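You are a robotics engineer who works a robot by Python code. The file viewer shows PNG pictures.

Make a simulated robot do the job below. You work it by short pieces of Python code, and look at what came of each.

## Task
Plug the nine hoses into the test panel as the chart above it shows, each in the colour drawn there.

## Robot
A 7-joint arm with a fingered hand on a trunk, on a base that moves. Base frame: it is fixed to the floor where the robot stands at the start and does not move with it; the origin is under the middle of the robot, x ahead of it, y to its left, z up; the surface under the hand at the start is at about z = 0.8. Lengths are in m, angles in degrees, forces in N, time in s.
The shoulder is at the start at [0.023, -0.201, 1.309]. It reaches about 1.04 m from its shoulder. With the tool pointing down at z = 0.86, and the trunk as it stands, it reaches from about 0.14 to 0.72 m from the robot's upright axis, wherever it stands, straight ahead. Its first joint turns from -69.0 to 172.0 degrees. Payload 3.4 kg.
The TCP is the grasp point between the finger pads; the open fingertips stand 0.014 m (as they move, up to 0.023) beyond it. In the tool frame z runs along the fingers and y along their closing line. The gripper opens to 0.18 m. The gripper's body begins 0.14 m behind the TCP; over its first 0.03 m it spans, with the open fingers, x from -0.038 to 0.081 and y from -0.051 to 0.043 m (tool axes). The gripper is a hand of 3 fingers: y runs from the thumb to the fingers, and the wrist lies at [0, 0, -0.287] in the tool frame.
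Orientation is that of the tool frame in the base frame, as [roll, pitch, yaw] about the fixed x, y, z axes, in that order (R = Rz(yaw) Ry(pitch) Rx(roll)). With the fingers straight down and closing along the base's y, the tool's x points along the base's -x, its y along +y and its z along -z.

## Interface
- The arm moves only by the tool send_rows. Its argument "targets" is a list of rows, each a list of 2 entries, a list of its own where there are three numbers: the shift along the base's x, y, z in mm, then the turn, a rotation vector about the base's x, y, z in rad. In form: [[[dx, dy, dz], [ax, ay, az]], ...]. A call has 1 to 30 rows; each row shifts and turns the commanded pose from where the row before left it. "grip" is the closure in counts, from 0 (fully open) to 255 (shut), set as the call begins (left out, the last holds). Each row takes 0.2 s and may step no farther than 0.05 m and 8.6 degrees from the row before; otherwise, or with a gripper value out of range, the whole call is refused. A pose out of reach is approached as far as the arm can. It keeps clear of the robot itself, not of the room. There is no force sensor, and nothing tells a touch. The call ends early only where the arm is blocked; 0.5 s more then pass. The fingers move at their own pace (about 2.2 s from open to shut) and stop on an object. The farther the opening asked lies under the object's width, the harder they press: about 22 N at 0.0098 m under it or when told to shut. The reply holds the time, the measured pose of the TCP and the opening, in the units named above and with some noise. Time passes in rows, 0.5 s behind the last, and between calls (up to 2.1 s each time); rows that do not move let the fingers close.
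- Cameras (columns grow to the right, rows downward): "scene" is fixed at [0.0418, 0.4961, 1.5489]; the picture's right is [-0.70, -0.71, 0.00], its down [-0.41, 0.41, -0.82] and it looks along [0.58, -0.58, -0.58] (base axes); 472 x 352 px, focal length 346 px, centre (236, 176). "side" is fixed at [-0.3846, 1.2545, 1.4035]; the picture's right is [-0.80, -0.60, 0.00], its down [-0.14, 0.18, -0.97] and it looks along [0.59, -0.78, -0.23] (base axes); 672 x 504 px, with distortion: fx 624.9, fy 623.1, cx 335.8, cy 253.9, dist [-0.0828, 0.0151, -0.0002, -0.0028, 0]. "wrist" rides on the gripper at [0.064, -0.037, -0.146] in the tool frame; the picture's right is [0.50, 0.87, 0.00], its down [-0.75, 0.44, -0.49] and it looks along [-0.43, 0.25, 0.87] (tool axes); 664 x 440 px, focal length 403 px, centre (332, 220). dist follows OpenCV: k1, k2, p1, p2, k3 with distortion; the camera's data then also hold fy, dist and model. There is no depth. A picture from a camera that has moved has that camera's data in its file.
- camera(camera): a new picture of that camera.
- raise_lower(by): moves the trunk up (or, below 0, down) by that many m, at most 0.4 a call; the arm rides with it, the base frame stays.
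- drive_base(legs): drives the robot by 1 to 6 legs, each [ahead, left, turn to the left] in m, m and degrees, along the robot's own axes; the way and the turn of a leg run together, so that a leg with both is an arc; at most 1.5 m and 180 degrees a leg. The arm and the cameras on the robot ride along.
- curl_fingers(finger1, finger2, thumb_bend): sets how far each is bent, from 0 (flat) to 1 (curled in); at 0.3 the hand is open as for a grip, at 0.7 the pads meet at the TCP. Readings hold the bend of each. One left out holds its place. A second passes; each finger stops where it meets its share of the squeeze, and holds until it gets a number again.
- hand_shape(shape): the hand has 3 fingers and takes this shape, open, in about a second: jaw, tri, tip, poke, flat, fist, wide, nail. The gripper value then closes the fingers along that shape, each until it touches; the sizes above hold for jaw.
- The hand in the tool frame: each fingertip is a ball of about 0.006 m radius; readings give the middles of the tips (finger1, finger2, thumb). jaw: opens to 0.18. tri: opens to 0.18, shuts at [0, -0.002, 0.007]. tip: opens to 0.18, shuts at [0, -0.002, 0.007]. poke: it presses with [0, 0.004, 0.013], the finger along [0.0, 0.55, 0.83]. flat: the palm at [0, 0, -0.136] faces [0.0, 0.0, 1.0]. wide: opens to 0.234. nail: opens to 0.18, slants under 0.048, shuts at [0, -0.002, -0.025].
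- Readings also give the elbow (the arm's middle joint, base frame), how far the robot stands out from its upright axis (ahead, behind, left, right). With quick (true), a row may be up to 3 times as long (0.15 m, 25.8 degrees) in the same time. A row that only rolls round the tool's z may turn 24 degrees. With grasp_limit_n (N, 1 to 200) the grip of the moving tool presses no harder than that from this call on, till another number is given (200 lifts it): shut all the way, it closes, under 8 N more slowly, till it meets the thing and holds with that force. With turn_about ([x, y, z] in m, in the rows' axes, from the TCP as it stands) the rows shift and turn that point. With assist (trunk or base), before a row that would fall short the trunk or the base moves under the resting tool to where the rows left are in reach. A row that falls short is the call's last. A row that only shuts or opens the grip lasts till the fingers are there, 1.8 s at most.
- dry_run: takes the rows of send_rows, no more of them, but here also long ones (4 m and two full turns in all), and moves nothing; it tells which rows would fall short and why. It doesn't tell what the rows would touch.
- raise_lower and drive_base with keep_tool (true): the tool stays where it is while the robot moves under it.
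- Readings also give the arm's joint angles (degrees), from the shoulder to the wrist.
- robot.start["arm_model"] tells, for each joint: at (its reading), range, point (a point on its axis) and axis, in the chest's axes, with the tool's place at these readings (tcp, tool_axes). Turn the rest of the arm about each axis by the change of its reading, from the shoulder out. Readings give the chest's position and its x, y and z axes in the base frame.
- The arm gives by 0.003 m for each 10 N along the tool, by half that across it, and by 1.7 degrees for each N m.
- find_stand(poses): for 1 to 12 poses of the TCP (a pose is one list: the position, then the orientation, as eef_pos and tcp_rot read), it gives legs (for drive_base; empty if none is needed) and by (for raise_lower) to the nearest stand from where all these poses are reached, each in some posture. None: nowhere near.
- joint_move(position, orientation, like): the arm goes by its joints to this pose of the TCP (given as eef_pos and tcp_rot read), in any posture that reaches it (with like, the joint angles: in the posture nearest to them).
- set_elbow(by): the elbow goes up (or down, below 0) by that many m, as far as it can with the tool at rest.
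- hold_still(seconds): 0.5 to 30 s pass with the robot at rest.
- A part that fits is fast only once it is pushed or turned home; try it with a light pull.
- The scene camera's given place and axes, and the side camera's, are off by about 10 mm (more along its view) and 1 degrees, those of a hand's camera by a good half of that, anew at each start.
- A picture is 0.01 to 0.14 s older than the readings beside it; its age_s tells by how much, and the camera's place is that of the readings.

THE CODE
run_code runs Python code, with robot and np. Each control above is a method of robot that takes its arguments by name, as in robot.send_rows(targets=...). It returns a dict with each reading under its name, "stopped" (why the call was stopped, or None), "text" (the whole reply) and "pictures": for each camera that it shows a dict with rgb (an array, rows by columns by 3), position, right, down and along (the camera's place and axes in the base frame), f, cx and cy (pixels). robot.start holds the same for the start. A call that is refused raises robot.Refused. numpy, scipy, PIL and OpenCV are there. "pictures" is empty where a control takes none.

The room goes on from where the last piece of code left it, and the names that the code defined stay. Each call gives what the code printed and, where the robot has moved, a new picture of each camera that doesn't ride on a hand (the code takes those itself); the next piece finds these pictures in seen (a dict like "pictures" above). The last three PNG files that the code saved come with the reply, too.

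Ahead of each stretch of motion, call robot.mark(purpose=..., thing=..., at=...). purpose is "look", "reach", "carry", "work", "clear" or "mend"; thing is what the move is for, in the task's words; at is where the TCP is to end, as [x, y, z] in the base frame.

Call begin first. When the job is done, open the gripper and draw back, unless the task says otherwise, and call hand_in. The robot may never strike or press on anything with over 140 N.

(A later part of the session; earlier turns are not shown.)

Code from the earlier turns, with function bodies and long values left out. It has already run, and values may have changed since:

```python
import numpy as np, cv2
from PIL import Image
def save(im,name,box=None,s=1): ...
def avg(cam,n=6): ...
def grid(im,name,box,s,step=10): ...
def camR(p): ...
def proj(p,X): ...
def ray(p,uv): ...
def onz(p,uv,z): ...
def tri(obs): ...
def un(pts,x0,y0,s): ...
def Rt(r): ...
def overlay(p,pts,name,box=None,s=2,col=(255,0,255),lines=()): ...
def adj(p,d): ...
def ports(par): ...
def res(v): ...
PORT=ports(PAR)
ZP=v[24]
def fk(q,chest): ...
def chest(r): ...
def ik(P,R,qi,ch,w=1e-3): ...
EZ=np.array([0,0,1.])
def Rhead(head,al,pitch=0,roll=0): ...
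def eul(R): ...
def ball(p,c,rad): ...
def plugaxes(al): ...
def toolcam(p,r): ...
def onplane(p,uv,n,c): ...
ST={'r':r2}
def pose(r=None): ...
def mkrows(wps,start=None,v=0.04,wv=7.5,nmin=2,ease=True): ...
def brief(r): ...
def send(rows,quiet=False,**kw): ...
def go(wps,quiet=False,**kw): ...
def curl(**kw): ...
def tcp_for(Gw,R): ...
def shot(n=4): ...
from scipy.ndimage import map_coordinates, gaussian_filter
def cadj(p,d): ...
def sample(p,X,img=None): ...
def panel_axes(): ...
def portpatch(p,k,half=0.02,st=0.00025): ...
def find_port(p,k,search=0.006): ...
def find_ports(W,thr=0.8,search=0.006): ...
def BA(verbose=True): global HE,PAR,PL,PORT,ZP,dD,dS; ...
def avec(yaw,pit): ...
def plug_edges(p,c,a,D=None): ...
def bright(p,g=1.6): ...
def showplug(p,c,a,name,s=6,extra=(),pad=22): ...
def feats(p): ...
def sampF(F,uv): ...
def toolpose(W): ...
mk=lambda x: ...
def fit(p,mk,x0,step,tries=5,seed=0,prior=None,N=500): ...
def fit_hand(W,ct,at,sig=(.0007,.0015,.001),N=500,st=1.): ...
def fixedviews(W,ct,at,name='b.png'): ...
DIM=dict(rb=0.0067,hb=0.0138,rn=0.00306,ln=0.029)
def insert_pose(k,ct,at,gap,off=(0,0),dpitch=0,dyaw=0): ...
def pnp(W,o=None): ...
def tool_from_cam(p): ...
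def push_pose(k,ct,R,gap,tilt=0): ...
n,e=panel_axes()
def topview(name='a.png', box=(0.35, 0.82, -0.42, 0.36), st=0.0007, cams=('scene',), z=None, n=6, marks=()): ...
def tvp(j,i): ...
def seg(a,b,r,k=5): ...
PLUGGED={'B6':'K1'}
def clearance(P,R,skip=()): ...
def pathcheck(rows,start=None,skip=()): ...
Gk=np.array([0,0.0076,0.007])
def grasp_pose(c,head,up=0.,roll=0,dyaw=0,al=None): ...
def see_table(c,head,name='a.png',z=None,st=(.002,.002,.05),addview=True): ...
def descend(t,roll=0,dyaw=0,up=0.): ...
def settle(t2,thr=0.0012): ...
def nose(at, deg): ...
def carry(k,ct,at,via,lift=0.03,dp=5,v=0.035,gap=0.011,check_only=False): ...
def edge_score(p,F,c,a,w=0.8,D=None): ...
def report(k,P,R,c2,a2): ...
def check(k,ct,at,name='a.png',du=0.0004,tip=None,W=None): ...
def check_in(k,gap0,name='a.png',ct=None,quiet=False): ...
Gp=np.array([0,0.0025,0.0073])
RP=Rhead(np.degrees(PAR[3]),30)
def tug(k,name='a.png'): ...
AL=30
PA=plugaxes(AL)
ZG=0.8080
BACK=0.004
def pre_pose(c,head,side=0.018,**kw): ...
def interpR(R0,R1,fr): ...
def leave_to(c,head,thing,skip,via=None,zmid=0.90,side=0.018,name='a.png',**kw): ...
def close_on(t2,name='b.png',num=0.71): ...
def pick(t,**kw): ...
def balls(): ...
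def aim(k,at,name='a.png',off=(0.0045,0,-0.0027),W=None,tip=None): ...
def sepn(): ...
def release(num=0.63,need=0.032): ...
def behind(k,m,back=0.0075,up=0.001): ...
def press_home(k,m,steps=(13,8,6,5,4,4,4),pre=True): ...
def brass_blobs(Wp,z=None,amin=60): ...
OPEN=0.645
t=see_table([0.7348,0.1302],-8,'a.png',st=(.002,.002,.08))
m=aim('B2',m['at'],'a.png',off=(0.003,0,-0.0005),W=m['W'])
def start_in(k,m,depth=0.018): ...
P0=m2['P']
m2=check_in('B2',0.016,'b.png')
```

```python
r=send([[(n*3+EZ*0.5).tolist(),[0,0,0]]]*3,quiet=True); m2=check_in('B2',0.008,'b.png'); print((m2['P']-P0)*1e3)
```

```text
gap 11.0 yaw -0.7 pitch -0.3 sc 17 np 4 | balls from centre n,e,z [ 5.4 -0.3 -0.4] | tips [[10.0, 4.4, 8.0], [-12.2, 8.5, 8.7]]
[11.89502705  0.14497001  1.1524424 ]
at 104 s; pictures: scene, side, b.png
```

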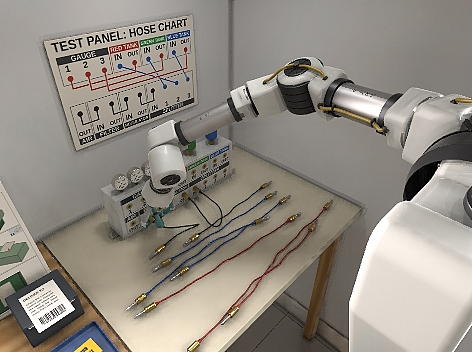

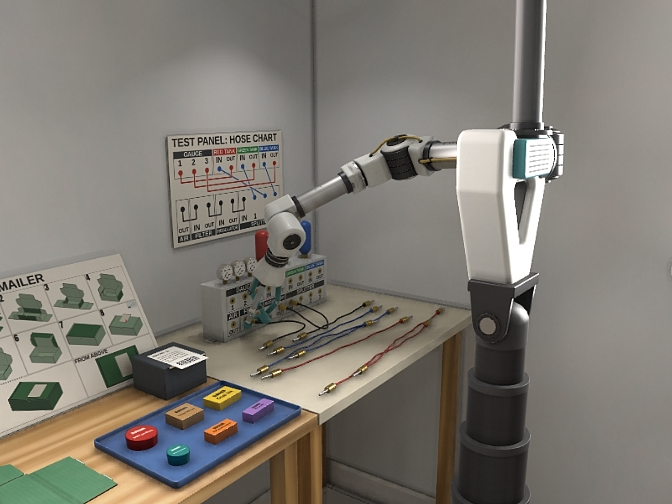

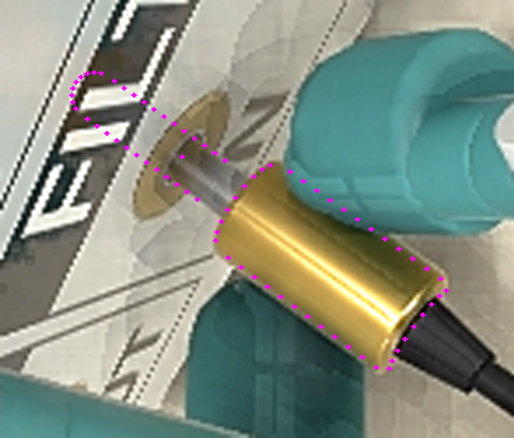

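```python
def press_home(k,m,steps=(9,7,5,4,4,4),pre=True):
    if pre: m=behind(k,m,back=0.005,up=0.0005)
    if m is None: print('CHECK behind'); return None,False
    P0=m['P']; tot=0; zoff=0
    for i,s_ in enumerate(steps):
        if i>0 and m['gap']<0.003: s_=min(s_,4)
        if i==0: s_+=max(0,m['gap']*1e3-11)
        dz=float(np.clip(0.-m['balls'][2]*1e3,-2,2))*(0.8 if i else 0.6)+(0.3 if i==0 else 0); zoff+=dz
        de=float(np.clip(-m['balls']@e*1e3,-1,1))*0.5
        nr=int(np.ceil(s_/3.5)); r=send([[((n*s_+EZ*dz+e*de)/nr).round(2).tolist(),[0,0,0]]]*nr,quiet=True); tot+=s_
        m=check_in(k,max(0,m['gap']-s_*0.0006),'a.png'); lag=tot-(m['P']-P0)@n*1e3; print('   cmd %.0f'%tot,'z %.1f lag %.1f'%(zoff,lag),'hand',((m['P']-P0)*1e3).round(1),r['stopped'] or '')
        if m['gap']<0.0005: break
        if lag>8 or abs(m['balls'][2])>0.005 or m['balls']@n>-0.011 or r['stopped']: print('CHECK'); return m,False
    else: return m,False
    m=tug(k,'a.png'); ok=m['gap']<0.0008
    if ok: PLUGGED[k]=1
    print('HOME' if ok else 'NOT HOME'); return m,ok
m,ok=press_home('B2',m2)
topview('b.png',box=(0.56,0.80,-0.15,0.30),st=0.0005,cams=('scene',))
```

```text
curl [[0.0189, 0.0112, 0.0072], [-0.0186, 0.0117, 0.0082], [0.0004, 0.0527, -0.0378]] [0.63, 0.63, 1.0] [0.7791, 0.1222, 0.8552]
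gap 11.0 yaw -0.5 pitch -0.1 sc 19 np 3 | balls from centre n,e,z [ 5.6 -1.2  0.2] | tips [[18.9, 11.2, 7.2], [-18.6, 11.7, 8.2]]
behind err [ 0.3 -1.3  0. ]
curl [[0.007, 0.0015, 0.0069], [-0.0077, 0.0017, 0.0068], [0.0004, 0.0527, -0.0378]] [0.7, 0.7, 1.0] [0.7444, 0.1231, 0.8491]
gap 11.2 yaw -0.2 pitch -0.2 sc 19 np 4 | balls from centre n,e,z [-20.5   0.6  -0.5] | tips [[7.0, 1.5, 6.9], [-7.7, 1.7, 6.8]]
gap 9.7 yaw -0.7 pitch -0.0 sc 18 np 4 | balls from centre n,e,z [-18.6  -0.3  -6.7] | tips [[3.8, 7.2, 6.9], [-4.4, 7.4, 7.2]]
   cmd 9 z 0.6 lag 0.8 hand [ 8.3 -0.3 -3.3] 
CHECK
at 108 s; pictures: scene, side, a.png, b.png
```

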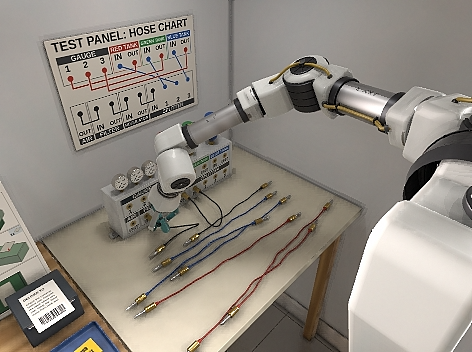

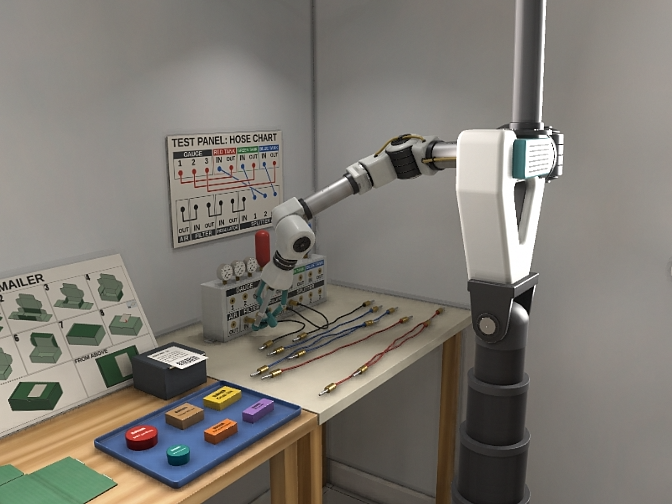

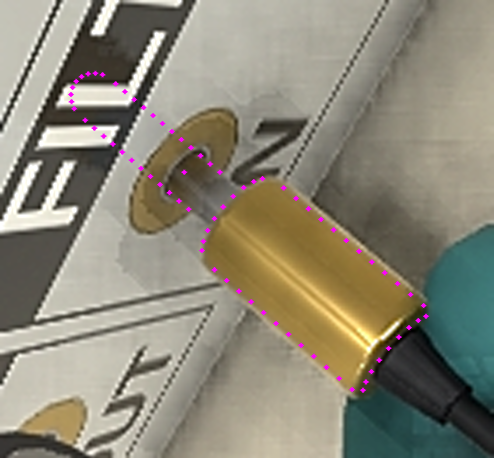

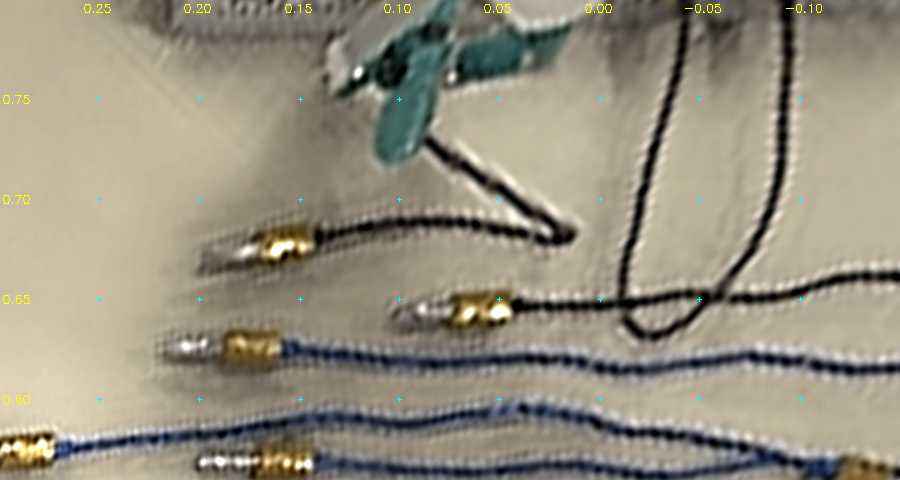

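```python
PUSHNUM=0.697
def behind(k,m,back=0.005,up=0.0012,opened=False):
    if not opened and not release(): print('NOT OPEN'); return None
    m=check_in(k,m['gap'],'b.png')
    if m['gap']>0.0235: print('PLUG CAME OUT?'); return None
    tgt=(PORT[k]-n*(m['gap']+2*DIM['hb']+back)+EZ*up-RP@Gp,RP)
    r=send(mkrows([tgt],start=(m['P'],m['R']),v=0.012,wv=4),quiet=True); print('behind err',((pose()[0]-tgt[0])*1e3).round(1))
    r=curl(finger1=PUSHNUM,finger2=PUSHNUM)
    m=check_in(k,m['gap'],'b.png')
    return m if (m['gap']<0.0235 and sepn()<0.02) else None
def press_home(k,m,steps=(8,6,5,4,4,4,4),pre=True,opened=False,zt=1.0):
    if pre: m=behind(k,m,opened=opened)
    if m is None: print('CHECK behind'); return None,False
    P0=m['P']; tot=0; zoff=0
    for i,s_ in enumerate(steps):
        if i>0 and m['gap']<0.003: s_=min(s_,4)
        if i==0: s_+=max(0,m['gap']*1e3-11)
        dz=float(np.clip(zt-m['balls'][2]*1e3,-2,2))*0.8+(0.8 if i==0 else 0); zoff+=dz
        de=float(np.clip(-m['balls']@e*1e3,-1,1))*0.5
        nr=int(np.ceil(s_/3.5)); r=send([[((n*s_+EZ*dz+e*de)/nr).round(2).tolist(),[0,0,0]]]*nr,quiet=True); tot+=s_
        m=check_in(k,max(0,m['gap']-s_*0.0006),'a.png'); lag=tot-(m['P']-P0)@n*1e3; print('   cmd %.0f'%tot,'z %.1f lag %.1f'%(zoff,lag),'hand',((m['P']-P0)*1e3).round(1),r['stopped'] or '')
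        if m['gap']<0.0005: break
        if lag>9 or abs(m['balls'][2])>0.0055 or m['balls']@n>-0.011 or r['stopped']: print('CHECK'); return m,False
    else: return m,False
    m=tug(k,'a.png'); ok=m['gap']<0.0008
    if ok: PLUGGED[k]=1
    print('HOME' if ok else 'NOT HOME'); return m,ok
robot.mark(purpose='mend',thing='black hose',at=[0.75,0.123,0.85])
curl(finger1=0.655,finger2=0.655)
m,ok=press_home('B2',m,opened=True)
```

```text
curl [[0.0161, 0.0091, 0.0071], [-0.0154, 0.0106, 0.0067], [0.0004, 0.0527, -0.0378]] [0.65, 0.65, 1.0] [0.7555, 0.1231, 0.8483]
gap 10.7 yaw 0.1 pitch -0.2 sc 19 np 4 | balls from centre n,e,z [-15.9  -0.6  -3.8] | tips [[16.1, 9.1, 7.1], [-15.4, 10.6, 6.7]]
behind err [ 0.7 -0.9  0.6]
curl [[0.0078, 0.0044, 0.0071], [-0.0082, 0.0041, 0.0067], [0.0004, 0.0527, -0.0378]] [0.69, 0.69, 1.0] [0.7477, 0.1224, 0.8505]
gap 10.1 yaw -0.1 pitch -0.4 sc 19 np 4 | balls from centre n,e,z [-20.6   0.3   0.2] | tips [[7.8, 4.4, 7.1], [-8.2, 4.1, 6.7]]
gap 10.3 yaw 0.2 pitch -0.5 sc 18 np 4 | balls from centre n,e,z [-16.4  -1.   -0.7] | tips [[9.3, 6.4, 9.0], [-8.7, 6.5, 7.6]]
   cmd 8 z 1.4 lag 2.7 hand [ 5.3 -0.7  1.5] 
gap 10.4 yaw -1.4 pitch 0.0 sc 16 np 5 | balls from centre n,e,z [-13.2  -0.7   0.2] | tips [[10.8, 8.5, 9.5], [-10.3, 12.2, 8.6]]
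   cmd 14 z 2.8 lag 2.5 hand [11.5  0.2  4.8] 
gap -0.2 yaw -0.5 pitch -0.2 sc 16 np 3 | balls from centre n,e,z [-16.8   0.5   0.5] | tips [[9.3, 1.3, 7.0], [-9.3, 1.8, 7.2]]
   cmd 19 z 3.4 lag 7.2 hand [11.8  1.  -1. ] 
gap 1.0 yaw -0.7 pitch -0.2 sc 18 np 3 | balls from centre n,e,z [-26.3  -0.4   4.4] | tips [[8.2, 4.8, 6.8], [-7.2, 5.3, 7.6]]
NOT HOME
at 116 s; pictures: scene, side, b.png, a.png
```

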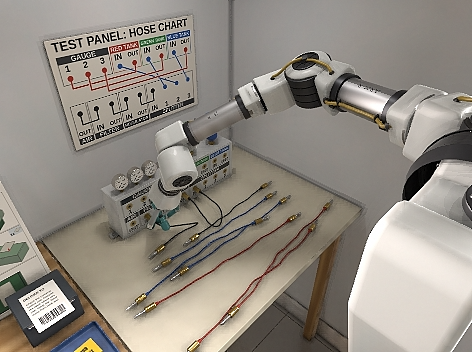

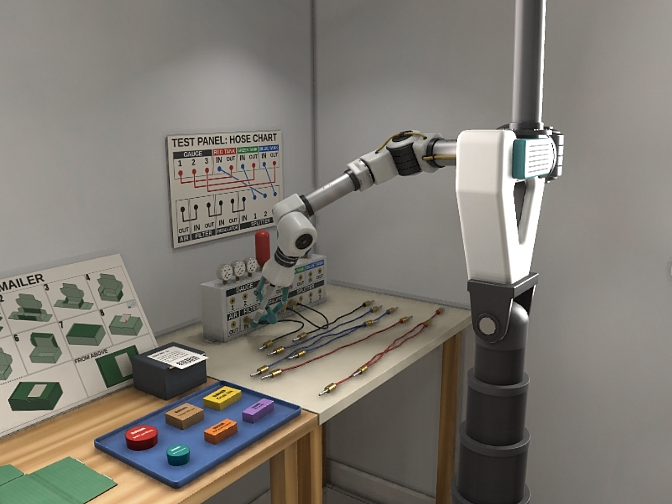

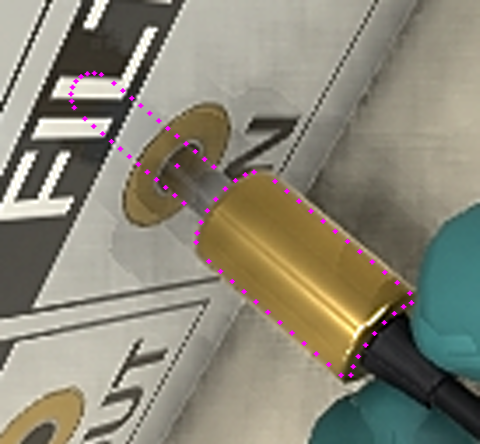

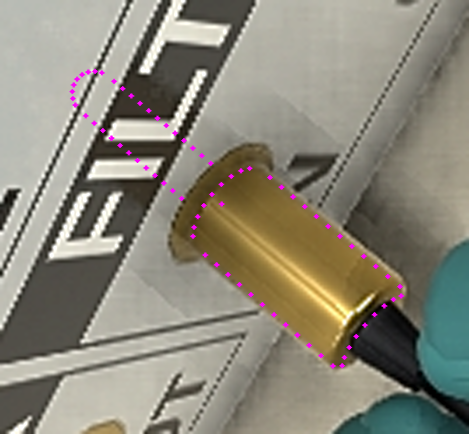

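```python
def seat_view(W,k,Wp=None,st=0.0001):
    # resample the picture on the plane through the plug's axis that faces the camera
    Wp=Wp or pnp(W)[0]; v=PORT[k]-n*0.014-Wp['position']; s=np.cross(n,v); s/=np.linalg.norm(s)
    A,B=np.meshgrid(np.arange(0.008,-0.042,-st),np.arange(-0.012,0.012,st))
    X=PORT[k]+A[...,None]*n+B[...,None]*s; uv=(proj(Wp,X.reshape(-1,3))-.5).astype(np.float32).reshape(A.shape+(2,))
    o=cv2.remap(W['rgb'],uv[...,0],uv[...,1],cv2.INTER_CUBIC); o=np.clip(o*min(2.2,150/np.median(o.max(-1)+1)),0,255).astype(np.uint8)
    for t in(0,-2*DIM['hb']):
        j=int((0.008-t)/st)
        for a_,b_ in((15,48),(192,225)): cv2.line(o,(j,a_),(j,b_),(255,0,255),1)
    cv2.putText(o,k,(3,15),0,.5,(0,255,255),1); return o
W=shot(10)
Image.fromarray(np.concatenate([seat_view(W,'B2')],1)).resize((1000,480)).save('a.png')
```

```text
at 116 s; pictures: a.png
```

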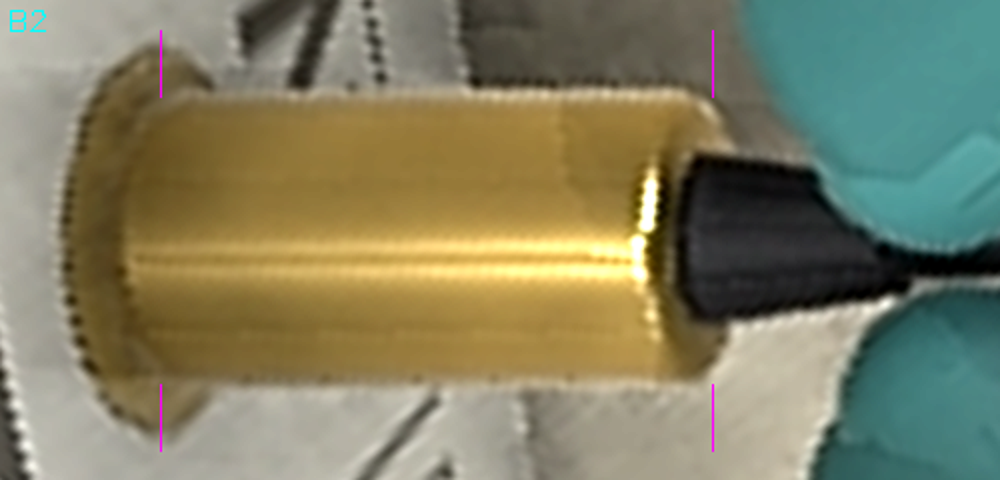

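```python
def seat_gap(W,k,Wp=None):
    Wp=Wp or pnp(W)[0]; c=PORT[k]-n*0.0276; v=Wp['position']-c; v/=np.linalg.norm(v); u=v-n*(v@n); u/=np.linalg.norm(u); s=np.cross(n,u)
    if v@n>-0.05: return None
    ts=np.arange(-0.005,0.006,0.0001); res=[]
    for q in(-.5,-.25,0,.25,.5):
        X=c+0.0041*(u*np.cos(q)+s*np.sin(q))-ts[:,None]*n; im=sample(Wp,X); y=gaussian_filter(im[:,0]-im[:,2],3); L=gaussian_filter(im.sum(1),2)
        j=np.argmin(np.gradient(y)*(np.roll(y,-12)<0.3*y.max())); res.append(ts[j])
    return np.round(np.array(res)*1e3,1)
print(seat_gap(W,'B2')); PLUGGED['B2']=1
topview('b.png',box=(0.56,0.80,-0.15,0.30),st=0.0005,cams=('scene',))
```

```text
[-1.7 -1.8 -1.6 -1.4 -1.5]
at 116 s; pictures: b.png
```

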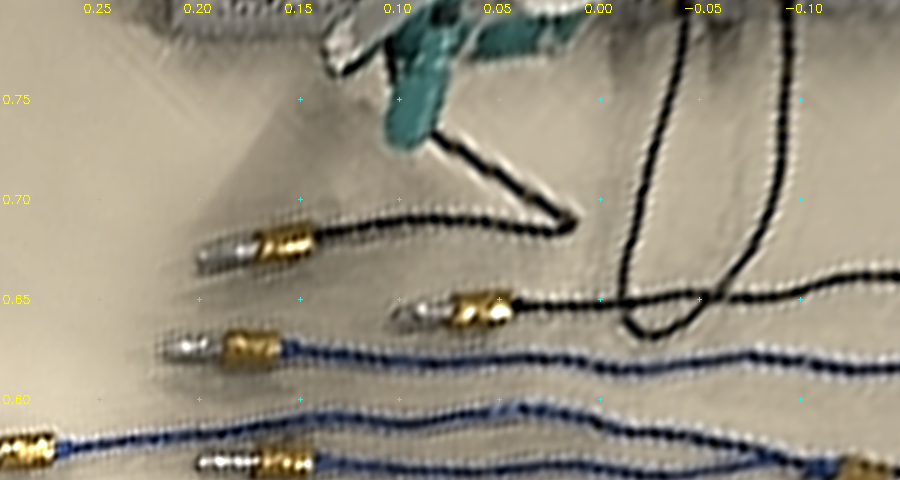

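```python
def close_on(t2,name=None,num=0.715):
    r=curl(finger1=num,finger2=num); tp=np.array(r['fingertips'][:2]); mid=tp.mean(0)
    W=shot(5); P,R=toolpose(W); P=(P+pose()[0])/2
    zb=(P+R@mid)[2]; du=float(np.clip(ZP-zb-0.0003,-0.003,0.))
    f=(PA.T@(t2['ct']-Gk))[0] if not t2.get('settled') else BACK
    c2,a2,Wt=fit_hand(W,mid+PA@np.array([f,0,du]),t2['at'],sig=(.001,.003,.0003),st=1.3)
    sep=np.linalg.norm(tp[0]-tp[1]); ST['off']=PA.T@(c2-mid)*[1,0,1]
    print('sep %.1f'%(sep*1e3),'centre from balls f,l,u',(PA.T@(c2-mid)*1e3).round(1),'balls z %.4f'%zb)
    if name: showplug(Wt,c2,a2,name,3,pad=25)
    ST['held']=0.0195<sep<0.026
    return c2,a2
def settle(t2,thr=0.0018):
    f=PA.T@(t2['ct']-Gk)-[BACK,0,ZP-ZG]
    if np.abs(f).max()>thr:
        d=t2['R']@PA@f; d[2]=np.clip(d[2],-0.0015,0.001); r=send([[(d*1e3).round(2).tolist(),[0,0,0]]],quiet=True); t2['settled']=True
def bring(k,via,dp=2,**kw):
    robot.mark(purpose='carry',thing=ST['thing'],at=(PORT[k]+[-0.055,0,0.01]).round(3).tolist())
    r=carry(k,ST['ct'],ST['at'],via,dp=dp,**kw)
    if r: return aim(k,nose(ST['at'],dp),'c.png',off=ST['off'])
def grab(t,**kw):
    t2,ST['ct'],ST['at']=pick(t,**kw); return ST['held']
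t=leave_to(tvp(283,243),100,'black hose',('B2',),side=0.014,name='b.png')
if t and t['score']>20 and grab(t): m=bring('B1',[((0.69,0.175,0.865),0.5)],lift=0.025)
```

```text
at grasp {'panel': 25, 'tanks': 70, 'gauges': 32, 'plugs': 5}
clearance mm {'panel': 27, 'tanks': 61, 'gauges': 18, 'plugs': 99}
15 every row is in reach
curl [[0.017, 0.01, 0.0072], [-0.0165, 0.0103, 0.0079], [0.0004, 0.0527, -0.0378]] [0.64, 0.64, 1.0] [0.7497, 0.1231, 0.8546]
t 120.7 pos [0.6962, 0.1499, 0.8583] rot [-150.0, -0.2, 10.0] stopped None 
  tips [[0.017, 0.01, 0.0072], [-0.0165, 0.0103, 0.0079], [0.0004, 0.0527, -0.0378]] [0.64, 0.64, 1.0] 
  q [74.1, 24.2, -97.9, 49.8, -60.4, 63.4, -86.3] elbow [0.4201, -0.166, 1.205]
plug [0.6792 0.158  0.8076] head 100.4 score 30.3 ports 0 tool [0.695  0.1501 0.8584] read [0.6962 0.1499 0.8583]
down: err [ 1.1 -1.4  0.7] [[0.0168, 0.0087, 0.0068], [-0.0166, 0.0084, 0.0078]] None
plug [0.6858 0.1483 0.8076] head 115.4 score 28.7 ports 0 tool [0.68   0.1558 0.8171] read [0.6805 0.1557 0.8186]
barrel centre from pinch f,l,u [-5.3 -4.3  0.3] yaw in hand 15.4
CHECK
at 122 s; pictures: scene, side, b.png, a.png
```

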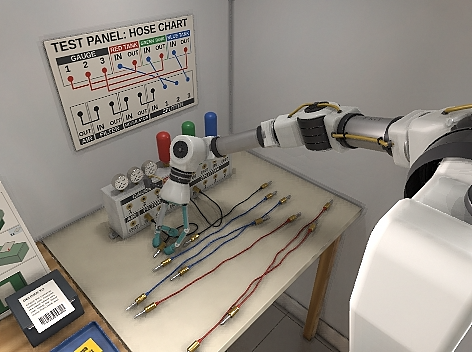

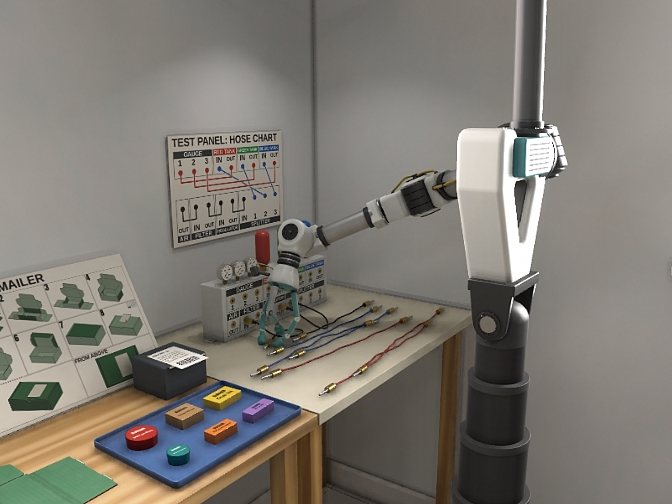

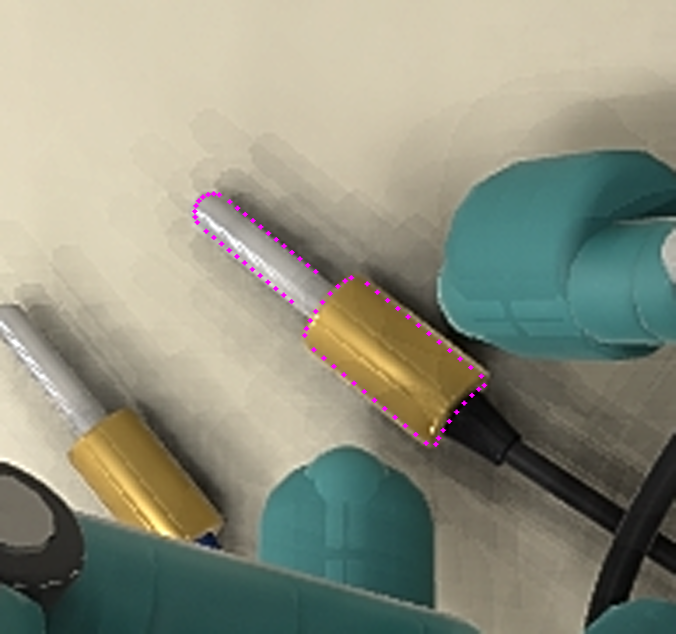

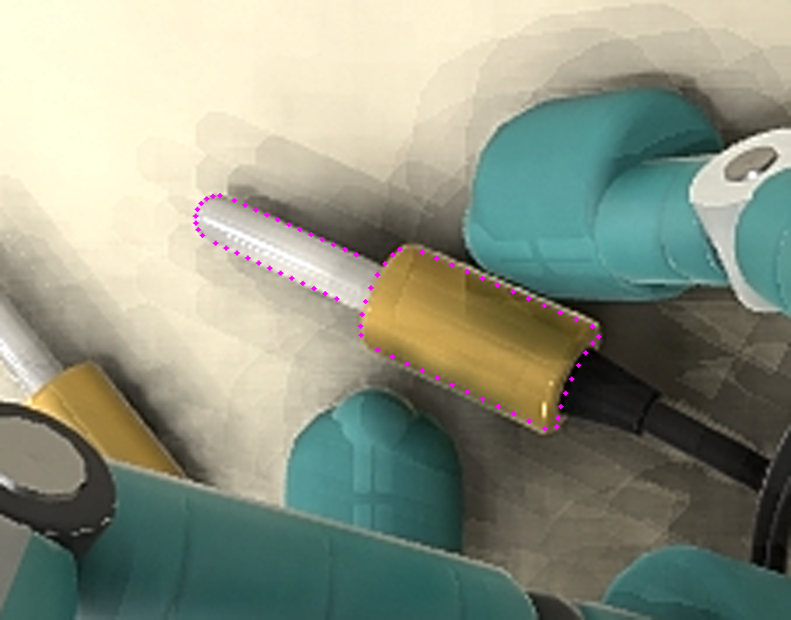

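```python
t=see_table([0.6858,0.1483],115,None,addview=False)
for dy,ro in((0,0),(-10,0),(-15,0),(-15,-4),(-20,0),(-20,-4)):
    print(dy,ro,{k:round(v*1e3,1) for k,v in clearance(*grasp_pose(t['c'],t['head'],0,ro,dy)).items()})
save(bright(t['W'])['rgb'],'a.png',s=1.5)
save(bright(avg('scene',10),1.3)['rgb'],'b.png',(130,190,230,275),9)
```

```text
plug [0.6858 0.1483 0.8076] head 115.4 score 28.6 ports 0 tool [0.68   0.1558 0.8171] read [0.6805 0.1557 0.8186]
0 0 {'panel': np.float64(14.3), 'tanks': np.float64(26.6), 'gauges': np.float64(18.1), 'plugs': np.float64(-9.8)}
-10 0 {'panel': np.float64(16.5), 'tanks': np.float64(49.3), 'gauges': np.float64(21.2), 'plugs': np.float64(-3.2)}
-15 0 {'panel': np.float64(18.4), 'tanks': np.float64(60.5), 'gauges': np.float64(23.5), 'plugs': np.float64(1.6)}
-15 -4 {'panel': np.float64(30.2), 'tanks': np.float64(76.8), 'gauges': np.float64(35.1), 'plugs': np.float64(3.0)}
-20 0 {'panel': np.float64(20.7), 'tanks': np.float64(71.6), 'gauges': np.float64(26.5), 'plugs': np.float64(5.6)}
-20 -4 {'panel': np.float64(32.7), 'tanks': np.float64(88.2), 'gauges': np.float64(38.1), 'plugs': np.float64(7.0)}
at 122 s; pictures: a.png, b.png
```

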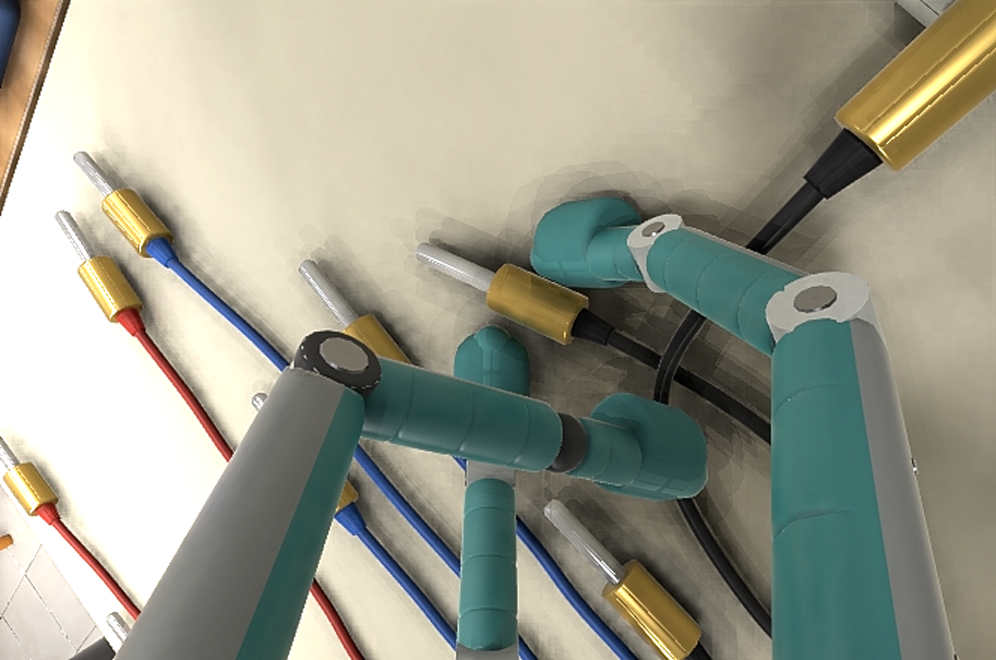

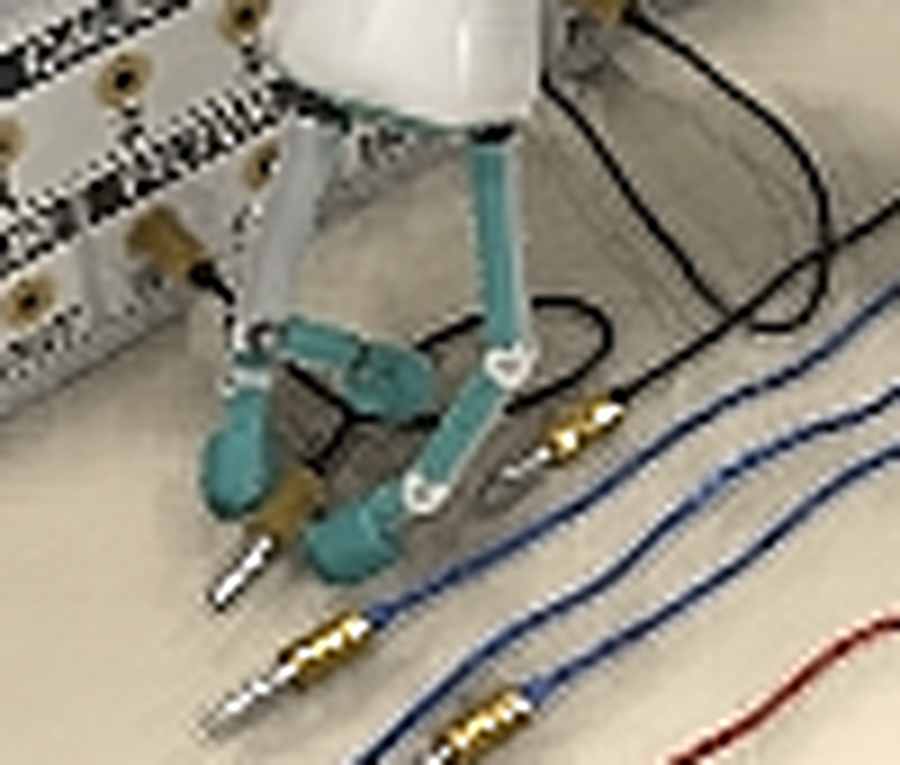

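```python
g=grasp_pose(t['c'],t['head'],0,0,-14)
r=send(mkrows([((g[0]+t['P'])/2+[0,0,0.001],g[1]),g],start=(t['P'],t['R']),v=0.005),quiet=True)
t2=see_table(t['c'],t['head'],'a.png',addview=False); f=PA.T@(t2['ct']-Gk); print(f*1e3)
if abs(f[1])<0.0035 and -0.001<f[0]<0.007:
    ST['ct'],ST['at']=close_on(t2,'b.png')
    if ST['held']: m=bring('B1',[((0.69,0.18,0.865),0.5)],lift=0.025)
```

```text
plug [0.6868 0.145  0.8076] head 118.3 score 26.7 ports 0 tool [0.6843 0.1503 0.8183] read [0.6854 0.1493 0.8182]
[-2.62622761 -1.36532996 -0.8216421 ]
at 124 s; pictures: scene, side, a.png
```

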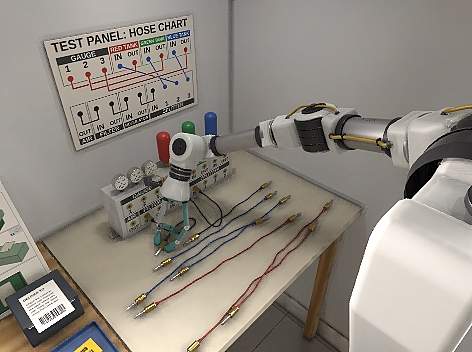

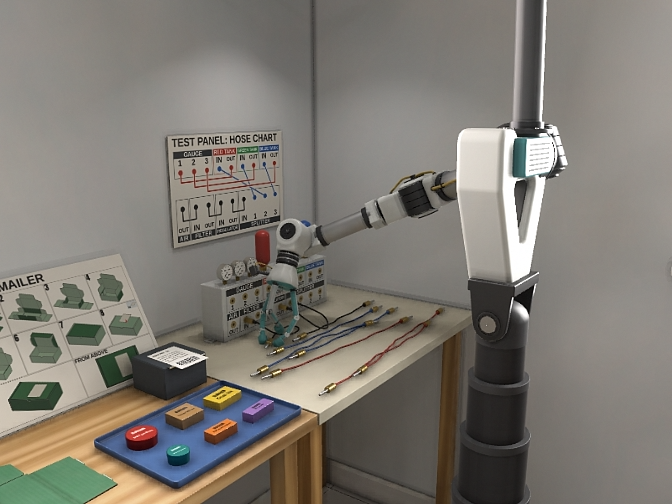

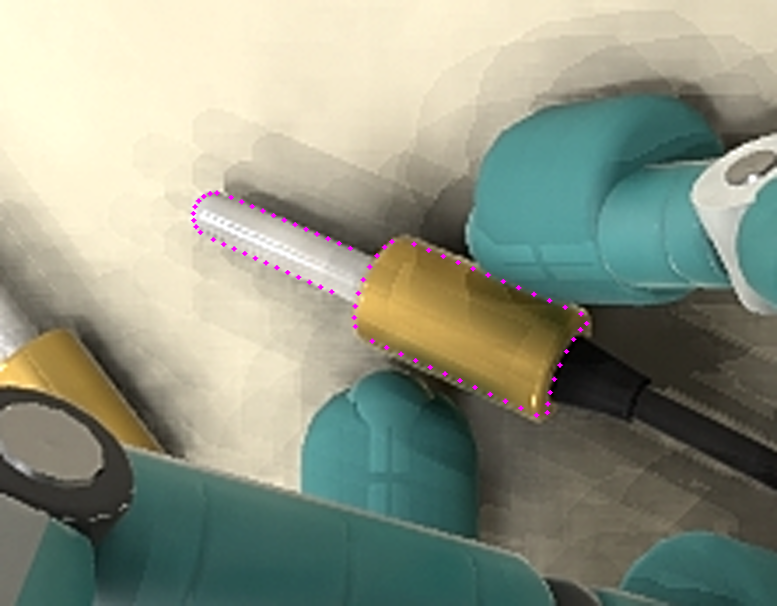

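```python
d=t2['R']@PA@np.array([-5.0,-1.5,0.3]); r=send([[d.round(2).tolist(),[0,0,0]]],quiet=True)
t2=see_table(t2['c'],t2['head'],'a.png',addview=False); f=PA.T@(t2['ct']-Gk); print(f*1e3)
if abs(f[1])<0.0035 and -0.002<f[0]<0.007:
    ST['ct'],ST['at']=close_on(t2,'b.png')
    if ST['held']: m=bring('B1',[((0.69,0.18,0.865),0.5)],lift=0.025)
```

```text
plug [0.7078 0.1196 0.8076] head 133.2 score 12.2 ports 0 tool [0.6866 0.1448 0.8194] read [0.688  0.146  0.8191]
[-25.94077489 -15.82944988  -1.78742566]
at 125 s; pictures: scene, side, a.png
```

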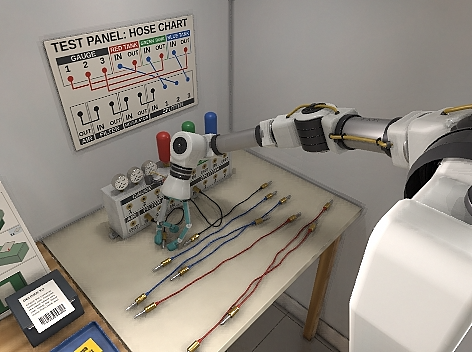

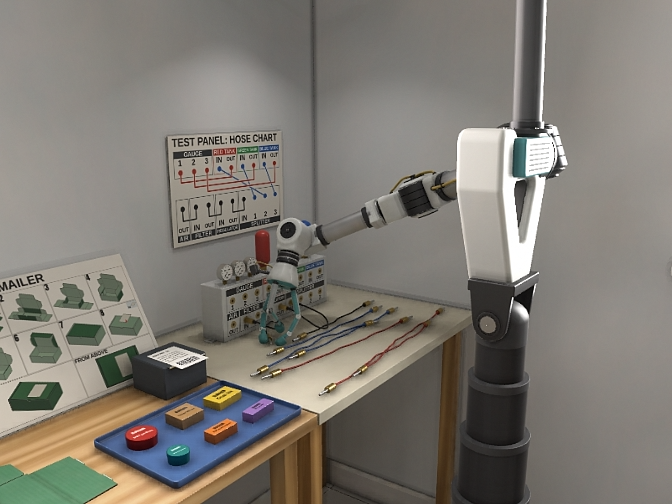

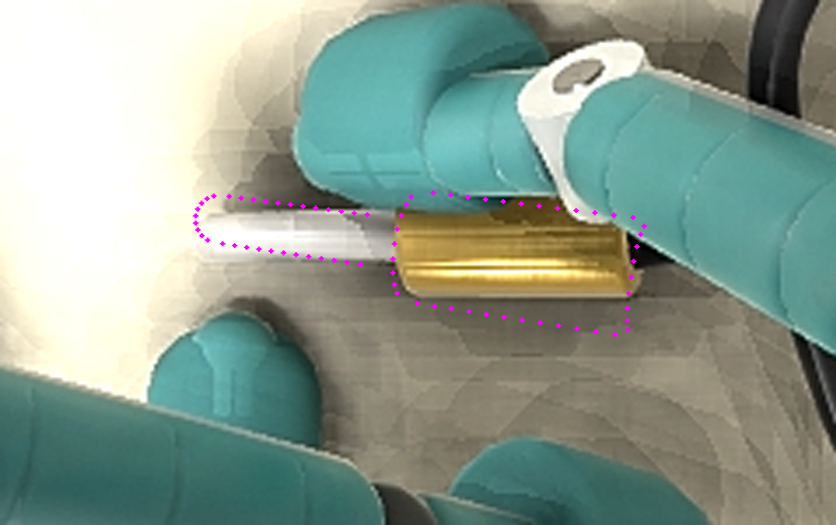

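```python
save(bright(t2['W'])['rgb'],'a.png',s=1.5)
save(bright(avg('scene',10),1.3)['rgb'],'b.png',(130,190,230,275),9)
save(bright(avg('side',10),1.4)['rgb'],'c.png',(240,290,340,365),9)
t=see_table([0.7085,0.121],141,None,addview=False)
```

```text
plug [0.7105 0.1221 0.8076] head 141.5 score 18.5 ports 0 tool [0.6866 0.1448 0.8194] read [0.688  0.146  0.8191]
at 125 s; pictures: a.png, b.png, c.png
```

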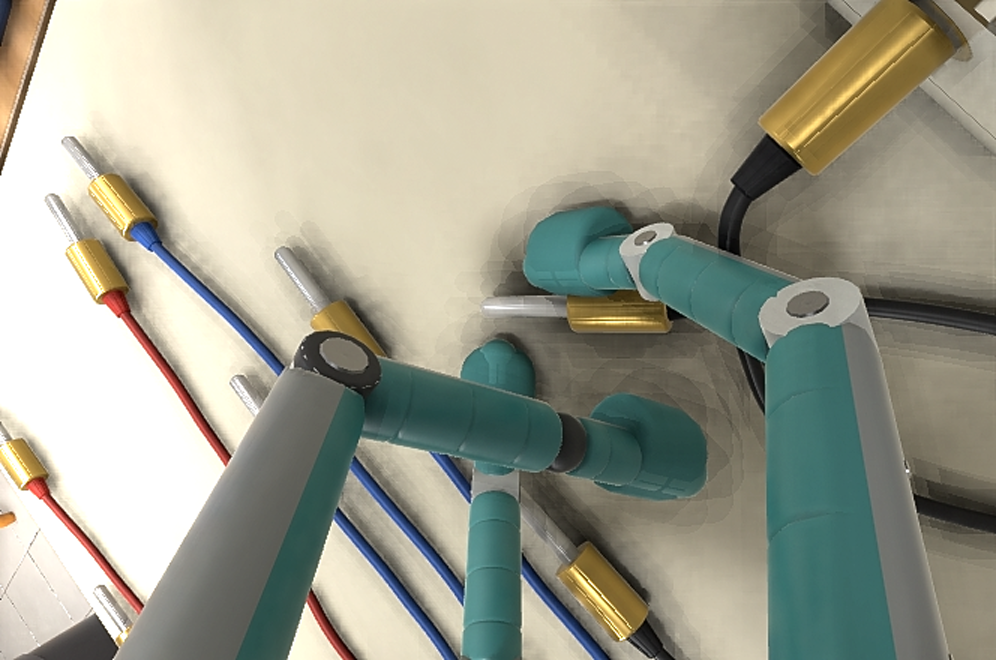

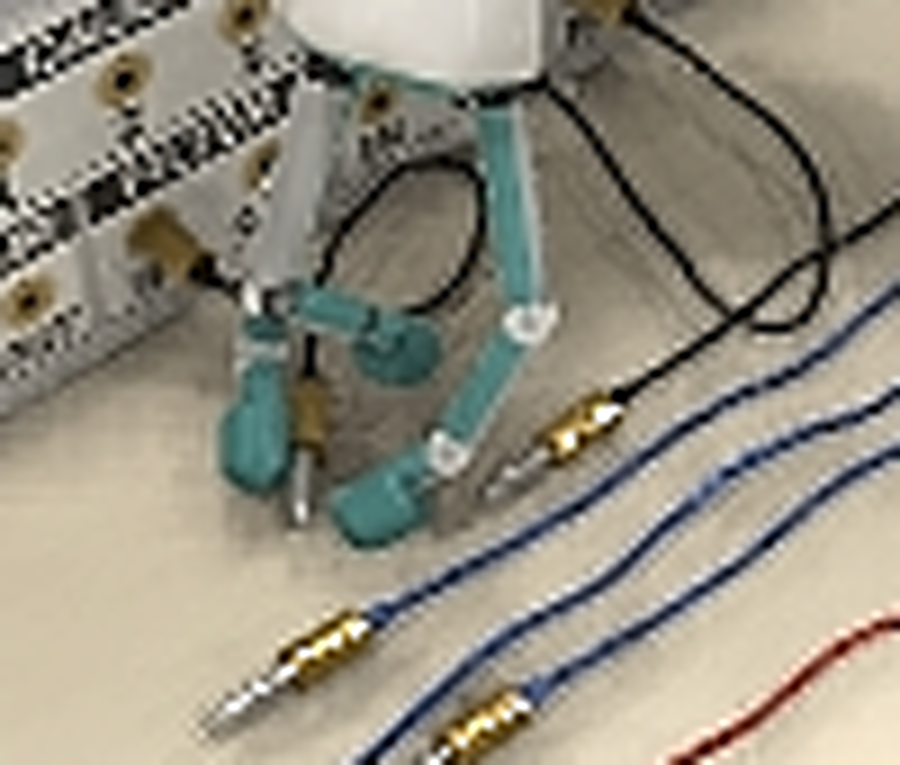

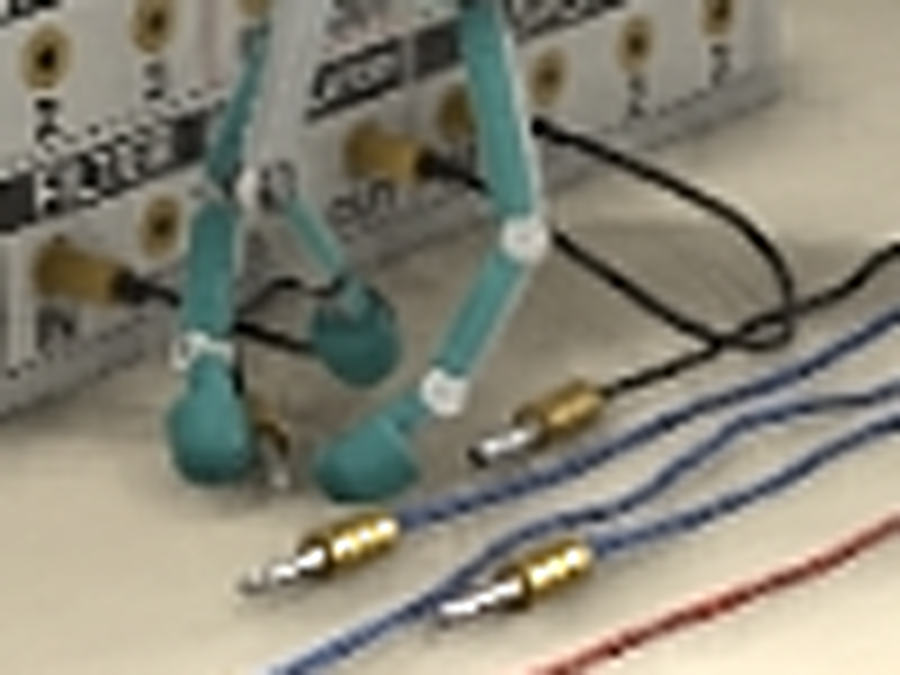

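```python
robot.mark(purpose='mend',thing='black hose',at=[0.675,0.245,0.82])
r=curl(finger1=0.725,finger2=0.725)
save(bright(shot(3))['rgb'],'a.png',(230,90,520,300),2.5)
if 0.012<sepn()<0.02:
    P0,R0=pose(); Rn=Rhead(88,AL); Pn=np.array([0.676,0.245,P0[2]+0.0005])
    wps=[(P0+[-0.012,0.02,0.006],R0),((P0+Pn)/2+[-0.008,0.015,0.007],interpR(R0,Rn,.6)),(Pn,Rn)]
    rows=mkrows(wps,v=0.018); pathcheck(rows); r=send(rows)
    W=shot(4); save(bright(W)['rgb'],'b.png',s=1.3)
```

```text
curl [[0.0048, -0.0016, 0.0048], [-0.0045, 0.0017, 0.0047], [0.0004, 0.0527, -0.0378]] [0.71, 0.71, 1.0] [0.6886, 0.1438, 0.8187]
at 126 s; pictures: scene, side, a.png
```

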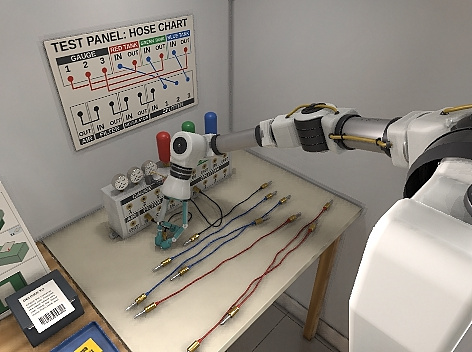

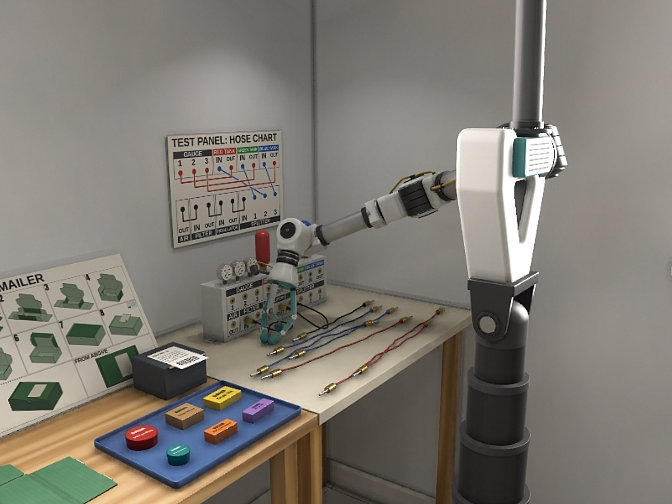

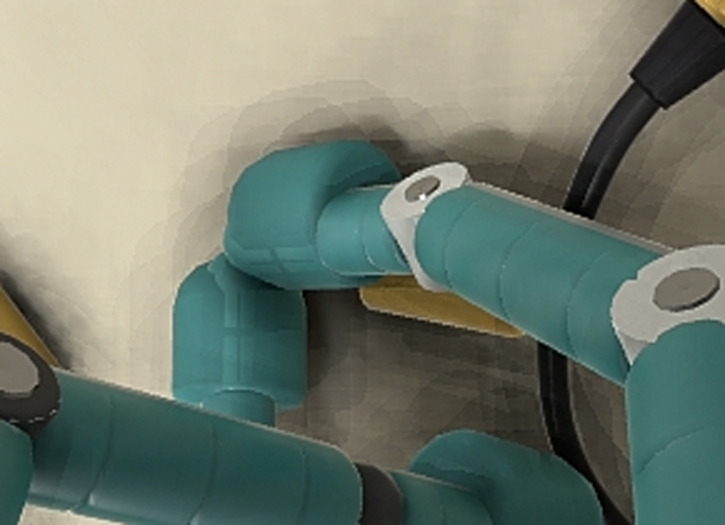

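```python
curl(finger1=0.665,finger2=0.665)
t=see_table([0.7105,0.1221],135,'a.png',addview=False,st=(.002,.002,.08))
P,R=t['P'],t['R']; nip=t['c']+avec(np.radians(t['head']),0)*0.026
print('nipple from pinch',PA.T@(R.T@(nip-P)-np.array([0,0.005,0.007]))*1e3)
```

```text
curl [[0.0108, 0.0059, 0.0068], [-0.0128, 0.0083, 0.0074], [0.0004, 0.0527, -0.0378]] [0.67, 0.66, 1.0] [0.6881, 0.1441, 0.8185]
plug [0.7104 0.1216 0.8076] head 136.0 score 16.2 ports 0 tool [0.687  0.1458 0.8184] read [0.6881 0.1441 0.8185]
nipple from pinch [-6.15436042 -3.43010252 -2.20872313]
at 127 s; pictures: scene, side, a.png
```

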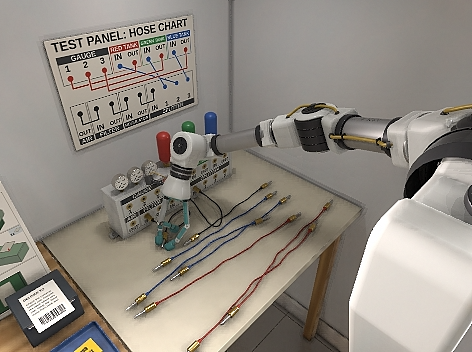

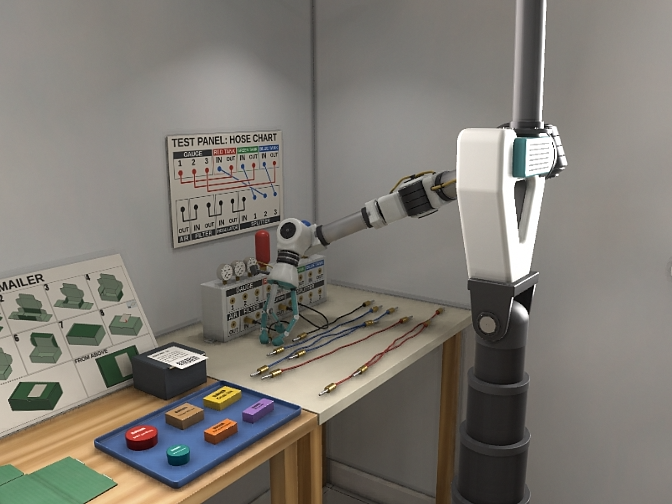

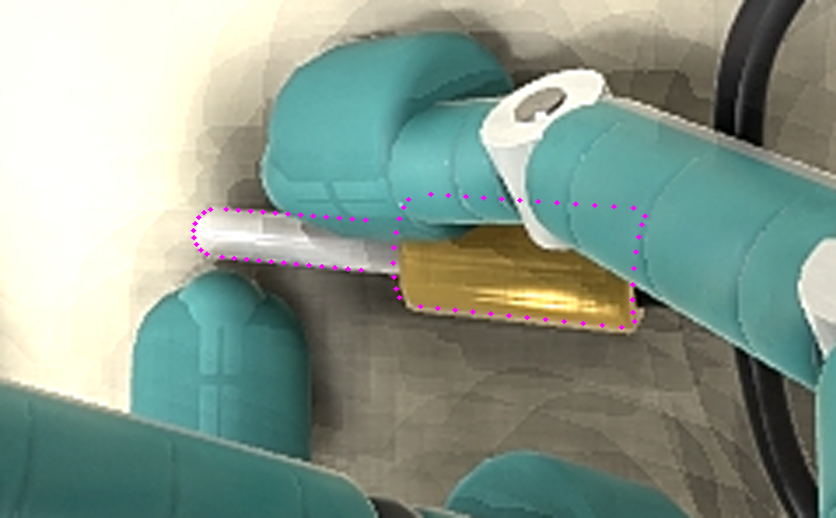

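```python
r=send([[[0,-1.0,-2.8],[0,0,0]]],quiet=True)
r=curl(finger1=0.715,finger2=0.715)
save(bright(shot(3))['rgb'],'a.png',(230,90,520,300),2.5)
tp=np.array(r['fingertips'][:2]); print(np.linalg.norm(tp[0]-tp[1]))
if 0.0125<np.linalg.norm(tp[0]-tp[1])<0.02:
    P0,R0=pose(); Rn=Rhead(88,AL); Pn=np.array([0.676,0.245,P0[2]+0.0015])
    wps=[(P0+[-0.012,0.02,0.007],R0),((P0+Pn)/2+[-0.008,0.015,0.007],interpR(R0,Rn,.6)),(Pn,Rn)]
    rows=mkrows(wps,v=0.018); pathcheck(rows); r=send(rows)
    W=shot(4); save(bright(W)['rgb'],'b.png',s=1.3)
```

```text
curl [[0.0081, 0.0042, 0.0089], [-0.0077, 0.0051, 0.0084], [0.0004, 0.0527, -0.0378]] [0.68, 0.68, 1.0] [0.6898, 0.1439, 0.8175]
0.015833508770957877
clearance mm {'panel': 17, 'tanks': 57, 'gauges': 22, 'plugs': 0}
t 131.1 pos [0.6751, 0.2449, 0.8167] rot [-150.3, 0.2, -1.8] stopped None 
  tips [[0.0059, 0.0028, 0.0078], [-0.0044, 0.0016, 0.0081], [0.0004, 0.0527, -0.0378]] [0.7, 0.7, 1.0] 
  q [73.0, 18.6, -103.3, 55.6, -64.2, 48.5, -64.9] elbow [0.4293, -0.1304, 1.1895]
at 131 s; pictures: scene, side, a.png, b.png
```

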